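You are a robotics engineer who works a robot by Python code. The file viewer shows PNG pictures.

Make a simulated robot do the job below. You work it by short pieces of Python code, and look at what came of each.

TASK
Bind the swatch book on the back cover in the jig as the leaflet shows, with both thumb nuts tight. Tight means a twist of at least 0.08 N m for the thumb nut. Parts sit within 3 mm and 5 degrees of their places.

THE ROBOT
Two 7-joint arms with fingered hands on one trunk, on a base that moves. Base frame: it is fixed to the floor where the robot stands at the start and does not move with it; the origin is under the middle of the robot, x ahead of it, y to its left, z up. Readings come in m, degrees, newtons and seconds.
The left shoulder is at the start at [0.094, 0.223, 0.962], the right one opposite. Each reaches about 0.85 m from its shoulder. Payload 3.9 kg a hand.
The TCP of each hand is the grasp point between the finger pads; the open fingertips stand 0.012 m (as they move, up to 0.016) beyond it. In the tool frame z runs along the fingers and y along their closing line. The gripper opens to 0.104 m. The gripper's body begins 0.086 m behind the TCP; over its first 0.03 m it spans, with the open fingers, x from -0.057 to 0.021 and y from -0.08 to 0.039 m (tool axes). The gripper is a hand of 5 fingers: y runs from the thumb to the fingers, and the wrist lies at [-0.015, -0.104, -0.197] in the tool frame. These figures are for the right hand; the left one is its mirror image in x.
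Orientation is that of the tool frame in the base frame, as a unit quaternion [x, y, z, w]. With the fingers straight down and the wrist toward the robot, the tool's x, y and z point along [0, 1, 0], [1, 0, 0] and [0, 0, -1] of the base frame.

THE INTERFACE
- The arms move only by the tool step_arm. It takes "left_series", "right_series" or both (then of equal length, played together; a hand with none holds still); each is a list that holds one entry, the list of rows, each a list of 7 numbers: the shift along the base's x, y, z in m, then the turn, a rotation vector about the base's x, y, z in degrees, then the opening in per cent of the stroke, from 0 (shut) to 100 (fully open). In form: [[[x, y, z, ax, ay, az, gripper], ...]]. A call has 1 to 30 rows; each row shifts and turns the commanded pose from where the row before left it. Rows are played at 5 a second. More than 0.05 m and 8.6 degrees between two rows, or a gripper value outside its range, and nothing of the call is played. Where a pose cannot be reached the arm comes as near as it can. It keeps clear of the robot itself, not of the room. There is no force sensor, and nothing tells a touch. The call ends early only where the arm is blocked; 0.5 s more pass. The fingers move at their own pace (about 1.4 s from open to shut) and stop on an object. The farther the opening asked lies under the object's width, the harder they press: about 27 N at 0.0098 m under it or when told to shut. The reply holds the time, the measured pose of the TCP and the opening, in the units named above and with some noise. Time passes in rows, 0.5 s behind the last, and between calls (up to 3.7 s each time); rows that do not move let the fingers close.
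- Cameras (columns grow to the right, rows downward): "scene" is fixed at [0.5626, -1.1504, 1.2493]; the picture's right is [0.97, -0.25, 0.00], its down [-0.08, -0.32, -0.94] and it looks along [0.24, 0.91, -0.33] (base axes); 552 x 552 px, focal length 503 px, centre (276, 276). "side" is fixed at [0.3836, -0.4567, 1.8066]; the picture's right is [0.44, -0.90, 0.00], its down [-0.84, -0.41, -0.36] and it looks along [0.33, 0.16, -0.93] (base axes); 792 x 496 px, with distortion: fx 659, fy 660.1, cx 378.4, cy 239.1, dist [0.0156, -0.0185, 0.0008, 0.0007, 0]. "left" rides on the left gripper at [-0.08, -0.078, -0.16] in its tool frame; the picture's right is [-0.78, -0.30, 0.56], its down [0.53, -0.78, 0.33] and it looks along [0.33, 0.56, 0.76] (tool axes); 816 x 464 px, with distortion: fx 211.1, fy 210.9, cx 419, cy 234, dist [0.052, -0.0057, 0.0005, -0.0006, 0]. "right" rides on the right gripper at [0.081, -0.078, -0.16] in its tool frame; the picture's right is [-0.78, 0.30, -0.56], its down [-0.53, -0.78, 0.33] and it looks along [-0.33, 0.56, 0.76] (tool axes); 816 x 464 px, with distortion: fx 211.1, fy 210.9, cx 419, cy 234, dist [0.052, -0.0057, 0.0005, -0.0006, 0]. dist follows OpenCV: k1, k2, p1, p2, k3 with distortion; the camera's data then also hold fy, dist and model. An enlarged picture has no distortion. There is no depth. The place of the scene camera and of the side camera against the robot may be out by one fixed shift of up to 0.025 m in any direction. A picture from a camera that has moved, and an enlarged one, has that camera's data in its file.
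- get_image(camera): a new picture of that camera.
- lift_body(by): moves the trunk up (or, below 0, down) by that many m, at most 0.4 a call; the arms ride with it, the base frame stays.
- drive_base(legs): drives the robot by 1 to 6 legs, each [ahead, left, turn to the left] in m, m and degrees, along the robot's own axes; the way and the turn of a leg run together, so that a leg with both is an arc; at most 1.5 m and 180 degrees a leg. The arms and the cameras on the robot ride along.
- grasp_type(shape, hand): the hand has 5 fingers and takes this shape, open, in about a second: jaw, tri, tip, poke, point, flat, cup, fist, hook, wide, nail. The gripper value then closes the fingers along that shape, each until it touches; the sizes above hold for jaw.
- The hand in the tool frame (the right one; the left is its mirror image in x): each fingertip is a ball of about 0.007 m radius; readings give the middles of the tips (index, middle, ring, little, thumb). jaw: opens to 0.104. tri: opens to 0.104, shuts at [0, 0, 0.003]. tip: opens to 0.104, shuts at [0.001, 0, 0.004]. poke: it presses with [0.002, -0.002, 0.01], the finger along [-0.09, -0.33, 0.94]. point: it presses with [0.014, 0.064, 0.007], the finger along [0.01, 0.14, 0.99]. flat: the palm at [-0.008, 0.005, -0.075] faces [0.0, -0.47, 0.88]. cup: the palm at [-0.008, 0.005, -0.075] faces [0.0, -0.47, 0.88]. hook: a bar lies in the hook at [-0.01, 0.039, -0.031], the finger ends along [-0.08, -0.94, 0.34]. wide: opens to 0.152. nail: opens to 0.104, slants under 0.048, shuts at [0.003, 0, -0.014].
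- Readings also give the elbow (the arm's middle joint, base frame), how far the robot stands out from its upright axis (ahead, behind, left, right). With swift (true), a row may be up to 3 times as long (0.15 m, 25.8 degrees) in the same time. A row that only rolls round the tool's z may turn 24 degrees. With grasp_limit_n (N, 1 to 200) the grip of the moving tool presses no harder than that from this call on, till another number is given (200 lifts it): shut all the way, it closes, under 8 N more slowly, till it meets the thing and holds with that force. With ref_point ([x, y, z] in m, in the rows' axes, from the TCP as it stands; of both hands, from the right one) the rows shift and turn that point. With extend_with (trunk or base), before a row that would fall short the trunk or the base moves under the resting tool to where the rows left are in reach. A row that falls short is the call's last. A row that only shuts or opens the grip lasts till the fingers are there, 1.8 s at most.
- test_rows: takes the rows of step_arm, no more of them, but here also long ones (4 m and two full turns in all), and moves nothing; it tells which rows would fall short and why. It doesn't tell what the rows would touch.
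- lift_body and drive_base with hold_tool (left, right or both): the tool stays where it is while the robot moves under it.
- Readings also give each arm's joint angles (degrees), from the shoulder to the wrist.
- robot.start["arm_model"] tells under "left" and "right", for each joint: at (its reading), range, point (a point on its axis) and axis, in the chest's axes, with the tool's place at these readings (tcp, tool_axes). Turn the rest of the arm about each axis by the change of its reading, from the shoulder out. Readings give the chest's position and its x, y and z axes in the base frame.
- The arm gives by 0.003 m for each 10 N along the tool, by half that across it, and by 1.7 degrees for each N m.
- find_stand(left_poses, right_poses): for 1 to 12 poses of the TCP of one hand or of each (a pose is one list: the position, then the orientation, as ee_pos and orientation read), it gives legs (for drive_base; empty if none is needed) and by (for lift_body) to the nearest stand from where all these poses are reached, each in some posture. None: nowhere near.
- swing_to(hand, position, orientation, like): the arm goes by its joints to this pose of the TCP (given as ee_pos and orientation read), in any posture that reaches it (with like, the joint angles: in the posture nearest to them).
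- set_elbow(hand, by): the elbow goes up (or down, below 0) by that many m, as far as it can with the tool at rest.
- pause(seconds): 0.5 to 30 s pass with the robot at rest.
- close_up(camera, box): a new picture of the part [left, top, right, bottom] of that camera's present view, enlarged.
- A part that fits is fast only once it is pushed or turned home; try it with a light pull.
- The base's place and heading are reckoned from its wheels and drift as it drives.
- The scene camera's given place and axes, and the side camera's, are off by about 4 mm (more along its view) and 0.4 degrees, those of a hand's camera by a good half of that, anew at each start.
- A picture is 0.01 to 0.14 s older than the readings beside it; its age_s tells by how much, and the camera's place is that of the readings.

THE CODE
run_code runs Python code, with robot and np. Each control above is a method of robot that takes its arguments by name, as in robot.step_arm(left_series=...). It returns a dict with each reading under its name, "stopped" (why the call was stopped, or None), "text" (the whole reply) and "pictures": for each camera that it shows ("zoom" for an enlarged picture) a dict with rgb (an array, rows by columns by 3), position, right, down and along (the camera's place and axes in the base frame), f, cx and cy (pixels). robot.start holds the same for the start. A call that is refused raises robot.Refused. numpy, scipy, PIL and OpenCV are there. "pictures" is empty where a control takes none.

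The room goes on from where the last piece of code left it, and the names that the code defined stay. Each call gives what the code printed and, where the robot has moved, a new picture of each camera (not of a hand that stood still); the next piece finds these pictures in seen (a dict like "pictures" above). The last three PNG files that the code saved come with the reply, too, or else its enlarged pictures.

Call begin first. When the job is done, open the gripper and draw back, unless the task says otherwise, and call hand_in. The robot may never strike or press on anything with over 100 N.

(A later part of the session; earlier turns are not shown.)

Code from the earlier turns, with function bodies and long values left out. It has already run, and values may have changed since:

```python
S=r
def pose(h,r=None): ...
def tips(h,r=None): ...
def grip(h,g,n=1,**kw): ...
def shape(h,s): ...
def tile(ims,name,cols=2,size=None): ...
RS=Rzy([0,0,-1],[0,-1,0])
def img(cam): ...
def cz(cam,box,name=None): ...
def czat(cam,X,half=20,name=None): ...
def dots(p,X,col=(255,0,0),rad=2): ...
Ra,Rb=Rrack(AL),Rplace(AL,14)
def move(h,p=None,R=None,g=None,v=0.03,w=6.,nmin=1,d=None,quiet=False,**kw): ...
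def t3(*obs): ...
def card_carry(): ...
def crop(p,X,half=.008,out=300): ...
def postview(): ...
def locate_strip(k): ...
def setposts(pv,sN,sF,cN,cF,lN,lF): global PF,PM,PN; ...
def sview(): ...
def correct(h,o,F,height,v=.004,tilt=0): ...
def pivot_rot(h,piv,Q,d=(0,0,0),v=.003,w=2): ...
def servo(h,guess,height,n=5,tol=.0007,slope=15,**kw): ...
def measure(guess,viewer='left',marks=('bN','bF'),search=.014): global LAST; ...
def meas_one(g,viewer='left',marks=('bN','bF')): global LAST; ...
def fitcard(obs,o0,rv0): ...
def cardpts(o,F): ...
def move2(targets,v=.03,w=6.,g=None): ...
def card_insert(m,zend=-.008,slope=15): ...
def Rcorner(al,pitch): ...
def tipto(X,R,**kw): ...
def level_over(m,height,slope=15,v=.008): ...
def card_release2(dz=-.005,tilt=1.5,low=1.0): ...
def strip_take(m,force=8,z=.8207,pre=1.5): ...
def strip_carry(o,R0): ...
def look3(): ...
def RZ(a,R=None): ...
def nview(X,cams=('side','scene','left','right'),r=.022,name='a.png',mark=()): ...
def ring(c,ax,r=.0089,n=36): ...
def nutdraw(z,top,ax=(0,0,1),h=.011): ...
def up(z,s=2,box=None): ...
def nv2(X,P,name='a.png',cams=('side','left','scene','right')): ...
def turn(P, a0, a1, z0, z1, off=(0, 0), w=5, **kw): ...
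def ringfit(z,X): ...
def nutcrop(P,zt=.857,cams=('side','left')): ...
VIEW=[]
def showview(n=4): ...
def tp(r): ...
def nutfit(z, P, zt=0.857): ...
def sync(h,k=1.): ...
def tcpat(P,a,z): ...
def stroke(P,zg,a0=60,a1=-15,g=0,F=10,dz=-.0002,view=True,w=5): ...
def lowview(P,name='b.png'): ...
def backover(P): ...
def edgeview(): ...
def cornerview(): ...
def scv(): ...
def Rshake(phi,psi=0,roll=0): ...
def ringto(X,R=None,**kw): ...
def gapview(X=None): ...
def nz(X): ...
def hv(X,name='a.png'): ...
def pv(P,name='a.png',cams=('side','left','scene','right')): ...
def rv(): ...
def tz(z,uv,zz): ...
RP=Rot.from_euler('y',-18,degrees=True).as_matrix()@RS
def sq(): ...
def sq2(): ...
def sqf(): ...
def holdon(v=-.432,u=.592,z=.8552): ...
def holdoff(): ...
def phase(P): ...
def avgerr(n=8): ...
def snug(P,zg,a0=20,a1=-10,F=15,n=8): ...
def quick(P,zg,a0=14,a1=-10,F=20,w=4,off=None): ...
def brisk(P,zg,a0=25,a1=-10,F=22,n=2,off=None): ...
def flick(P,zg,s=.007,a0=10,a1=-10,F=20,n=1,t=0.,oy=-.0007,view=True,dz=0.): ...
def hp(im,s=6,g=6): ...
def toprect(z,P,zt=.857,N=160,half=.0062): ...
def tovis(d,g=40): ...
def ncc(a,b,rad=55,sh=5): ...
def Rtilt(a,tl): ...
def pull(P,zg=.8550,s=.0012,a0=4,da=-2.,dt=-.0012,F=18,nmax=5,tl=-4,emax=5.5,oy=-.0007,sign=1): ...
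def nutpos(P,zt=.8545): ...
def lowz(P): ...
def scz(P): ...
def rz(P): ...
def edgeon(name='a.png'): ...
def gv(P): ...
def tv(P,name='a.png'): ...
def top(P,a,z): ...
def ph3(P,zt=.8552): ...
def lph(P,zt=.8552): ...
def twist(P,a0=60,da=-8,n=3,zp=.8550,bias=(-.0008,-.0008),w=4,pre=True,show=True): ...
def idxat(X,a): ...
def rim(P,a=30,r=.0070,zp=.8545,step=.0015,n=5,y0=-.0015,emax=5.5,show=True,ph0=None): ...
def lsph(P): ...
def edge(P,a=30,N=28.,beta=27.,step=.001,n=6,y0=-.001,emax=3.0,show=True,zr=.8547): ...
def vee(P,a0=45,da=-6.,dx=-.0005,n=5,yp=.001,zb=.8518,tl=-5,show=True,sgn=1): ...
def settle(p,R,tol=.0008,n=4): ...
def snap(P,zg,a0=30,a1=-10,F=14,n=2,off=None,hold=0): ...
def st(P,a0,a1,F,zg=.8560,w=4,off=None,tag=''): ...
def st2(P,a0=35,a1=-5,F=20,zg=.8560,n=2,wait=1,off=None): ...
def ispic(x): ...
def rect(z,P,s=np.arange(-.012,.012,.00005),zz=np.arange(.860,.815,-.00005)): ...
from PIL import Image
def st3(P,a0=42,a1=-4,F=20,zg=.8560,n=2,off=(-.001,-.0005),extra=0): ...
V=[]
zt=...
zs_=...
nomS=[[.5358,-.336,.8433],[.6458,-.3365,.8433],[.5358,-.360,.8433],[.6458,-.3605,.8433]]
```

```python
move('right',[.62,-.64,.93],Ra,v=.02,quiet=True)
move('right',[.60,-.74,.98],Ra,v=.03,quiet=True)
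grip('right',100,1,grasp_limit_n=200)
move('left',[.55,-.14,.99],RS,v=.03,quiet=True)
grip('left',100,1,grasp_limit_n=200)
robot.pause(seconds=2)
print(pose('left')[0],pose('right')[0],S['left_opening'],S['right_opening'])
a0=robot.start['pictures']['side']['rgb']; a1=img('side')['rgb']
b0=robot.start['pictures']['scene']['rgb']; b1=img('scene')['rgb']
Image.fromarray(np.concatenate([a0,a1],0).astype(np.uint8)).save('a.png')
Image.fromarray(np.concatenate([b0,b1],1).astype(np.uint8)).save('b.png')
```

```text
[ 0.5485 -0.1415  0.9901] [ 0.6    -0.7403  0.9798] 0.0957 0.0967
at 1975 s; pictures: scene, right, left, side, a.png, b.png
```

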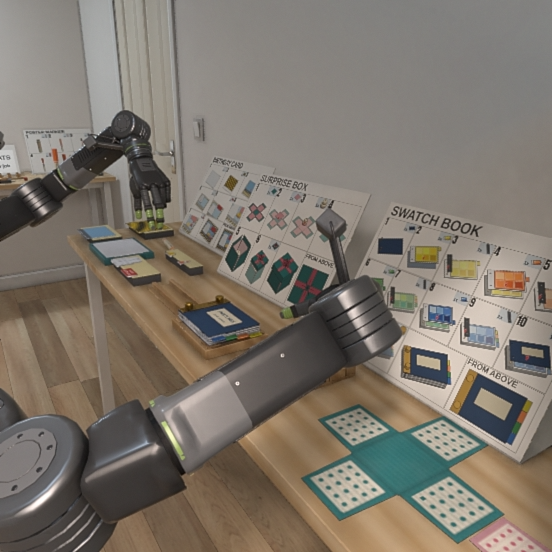

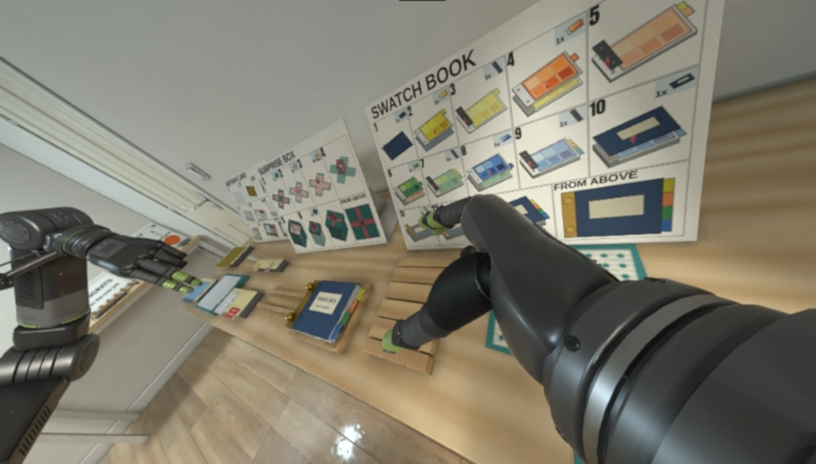

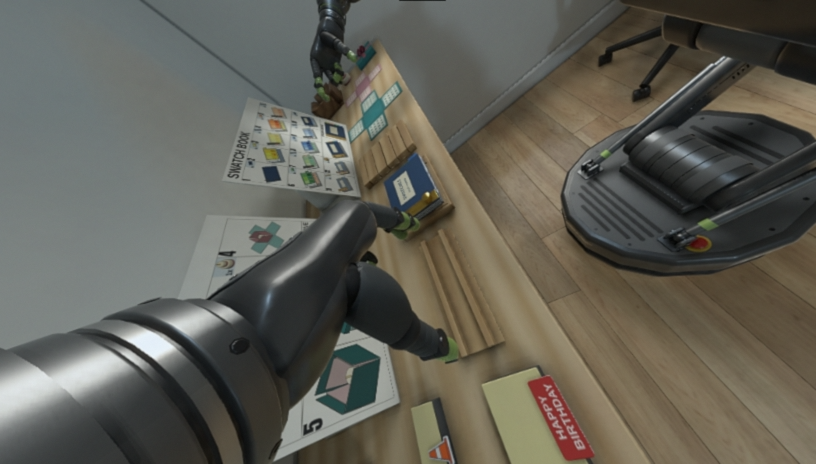

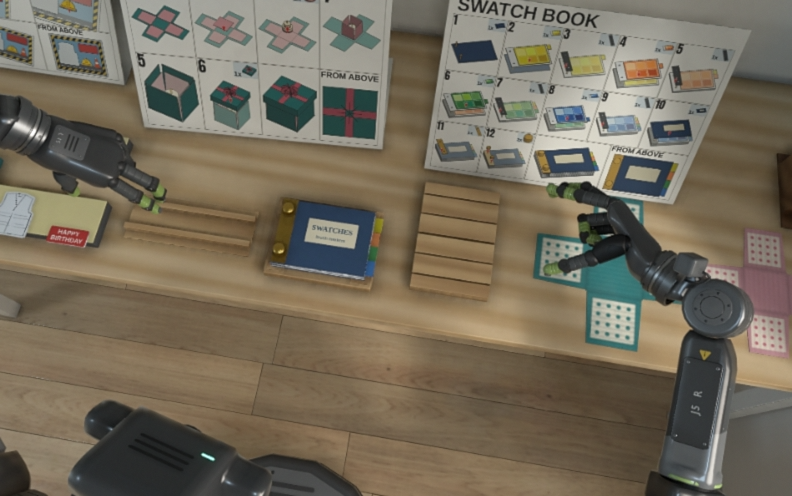

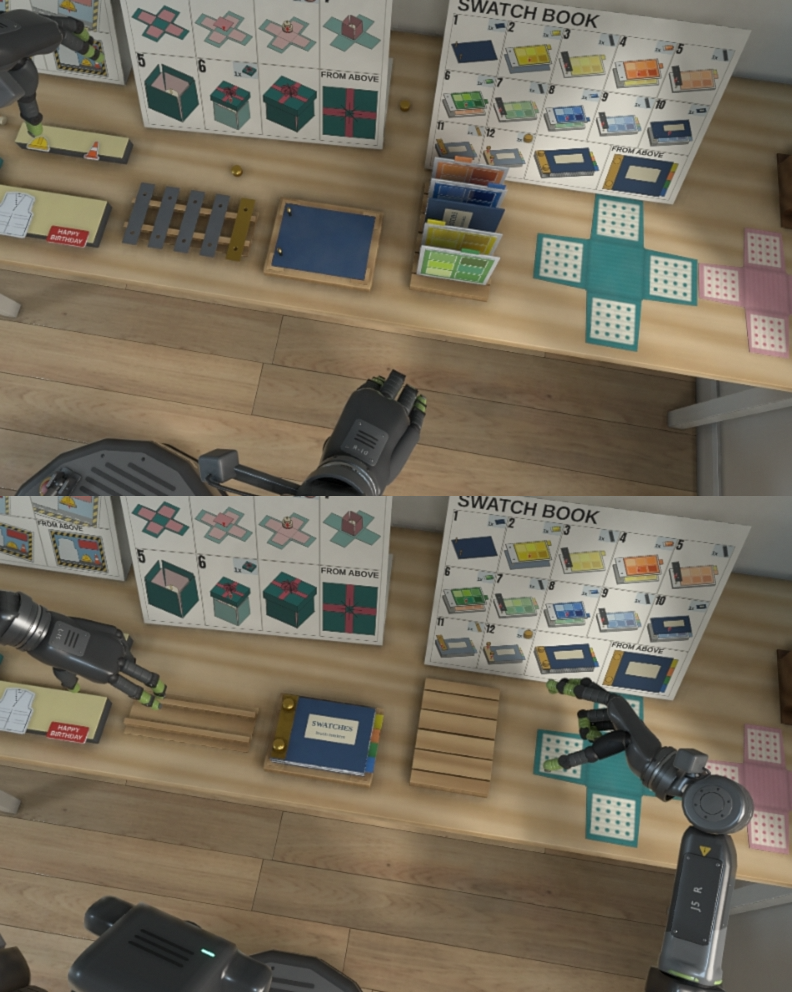

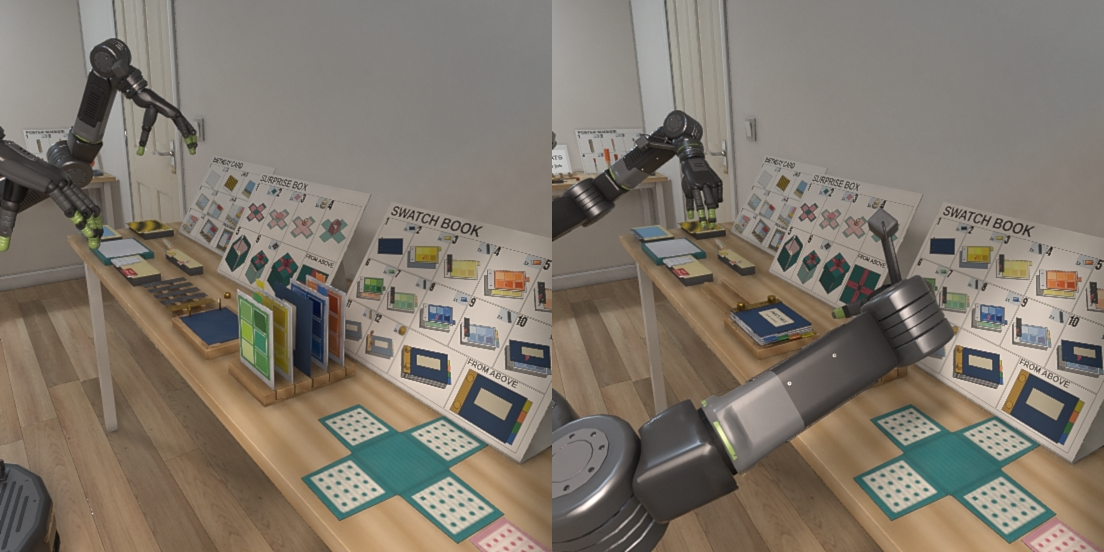

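```python
for Q in (np.array([.5561,-.3482,.851]),np.array([.6258,-.3485,.851])):
    c=nutcrop(Q,cams=('side',)); print(nutfit(c[0],Q))
zt=czat('side',[np.array([.53,-.33,.84]),np.array([.655,-.33,.84]),np.array([.53,-.50,.84]),np.array([.655,-.50,.84])],3)
lf=cz('side',[420,10,752,210])
tile([zt,lf],'a.png',cols=2)
```

```text
(8.66, np.float64(9.0), [4, 11])
(8.36, np.float64(2.0), [4, 12])
at 1982 s; pictures: a.png
```

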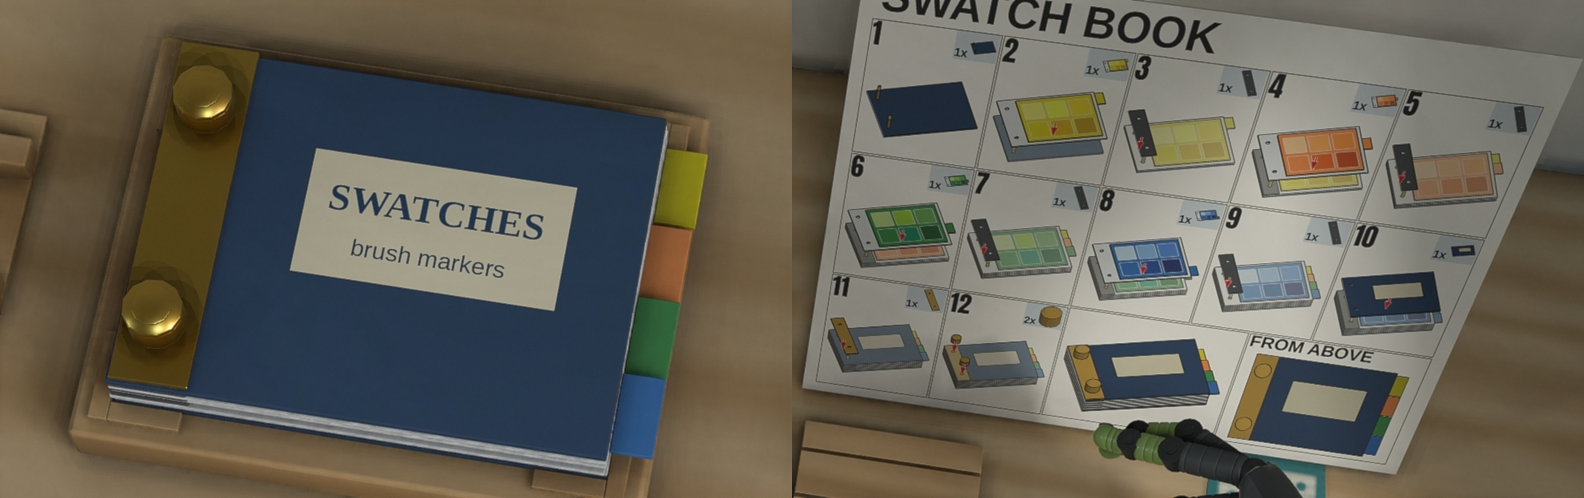

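Request:
hand_in()

```text
Handed in.
```

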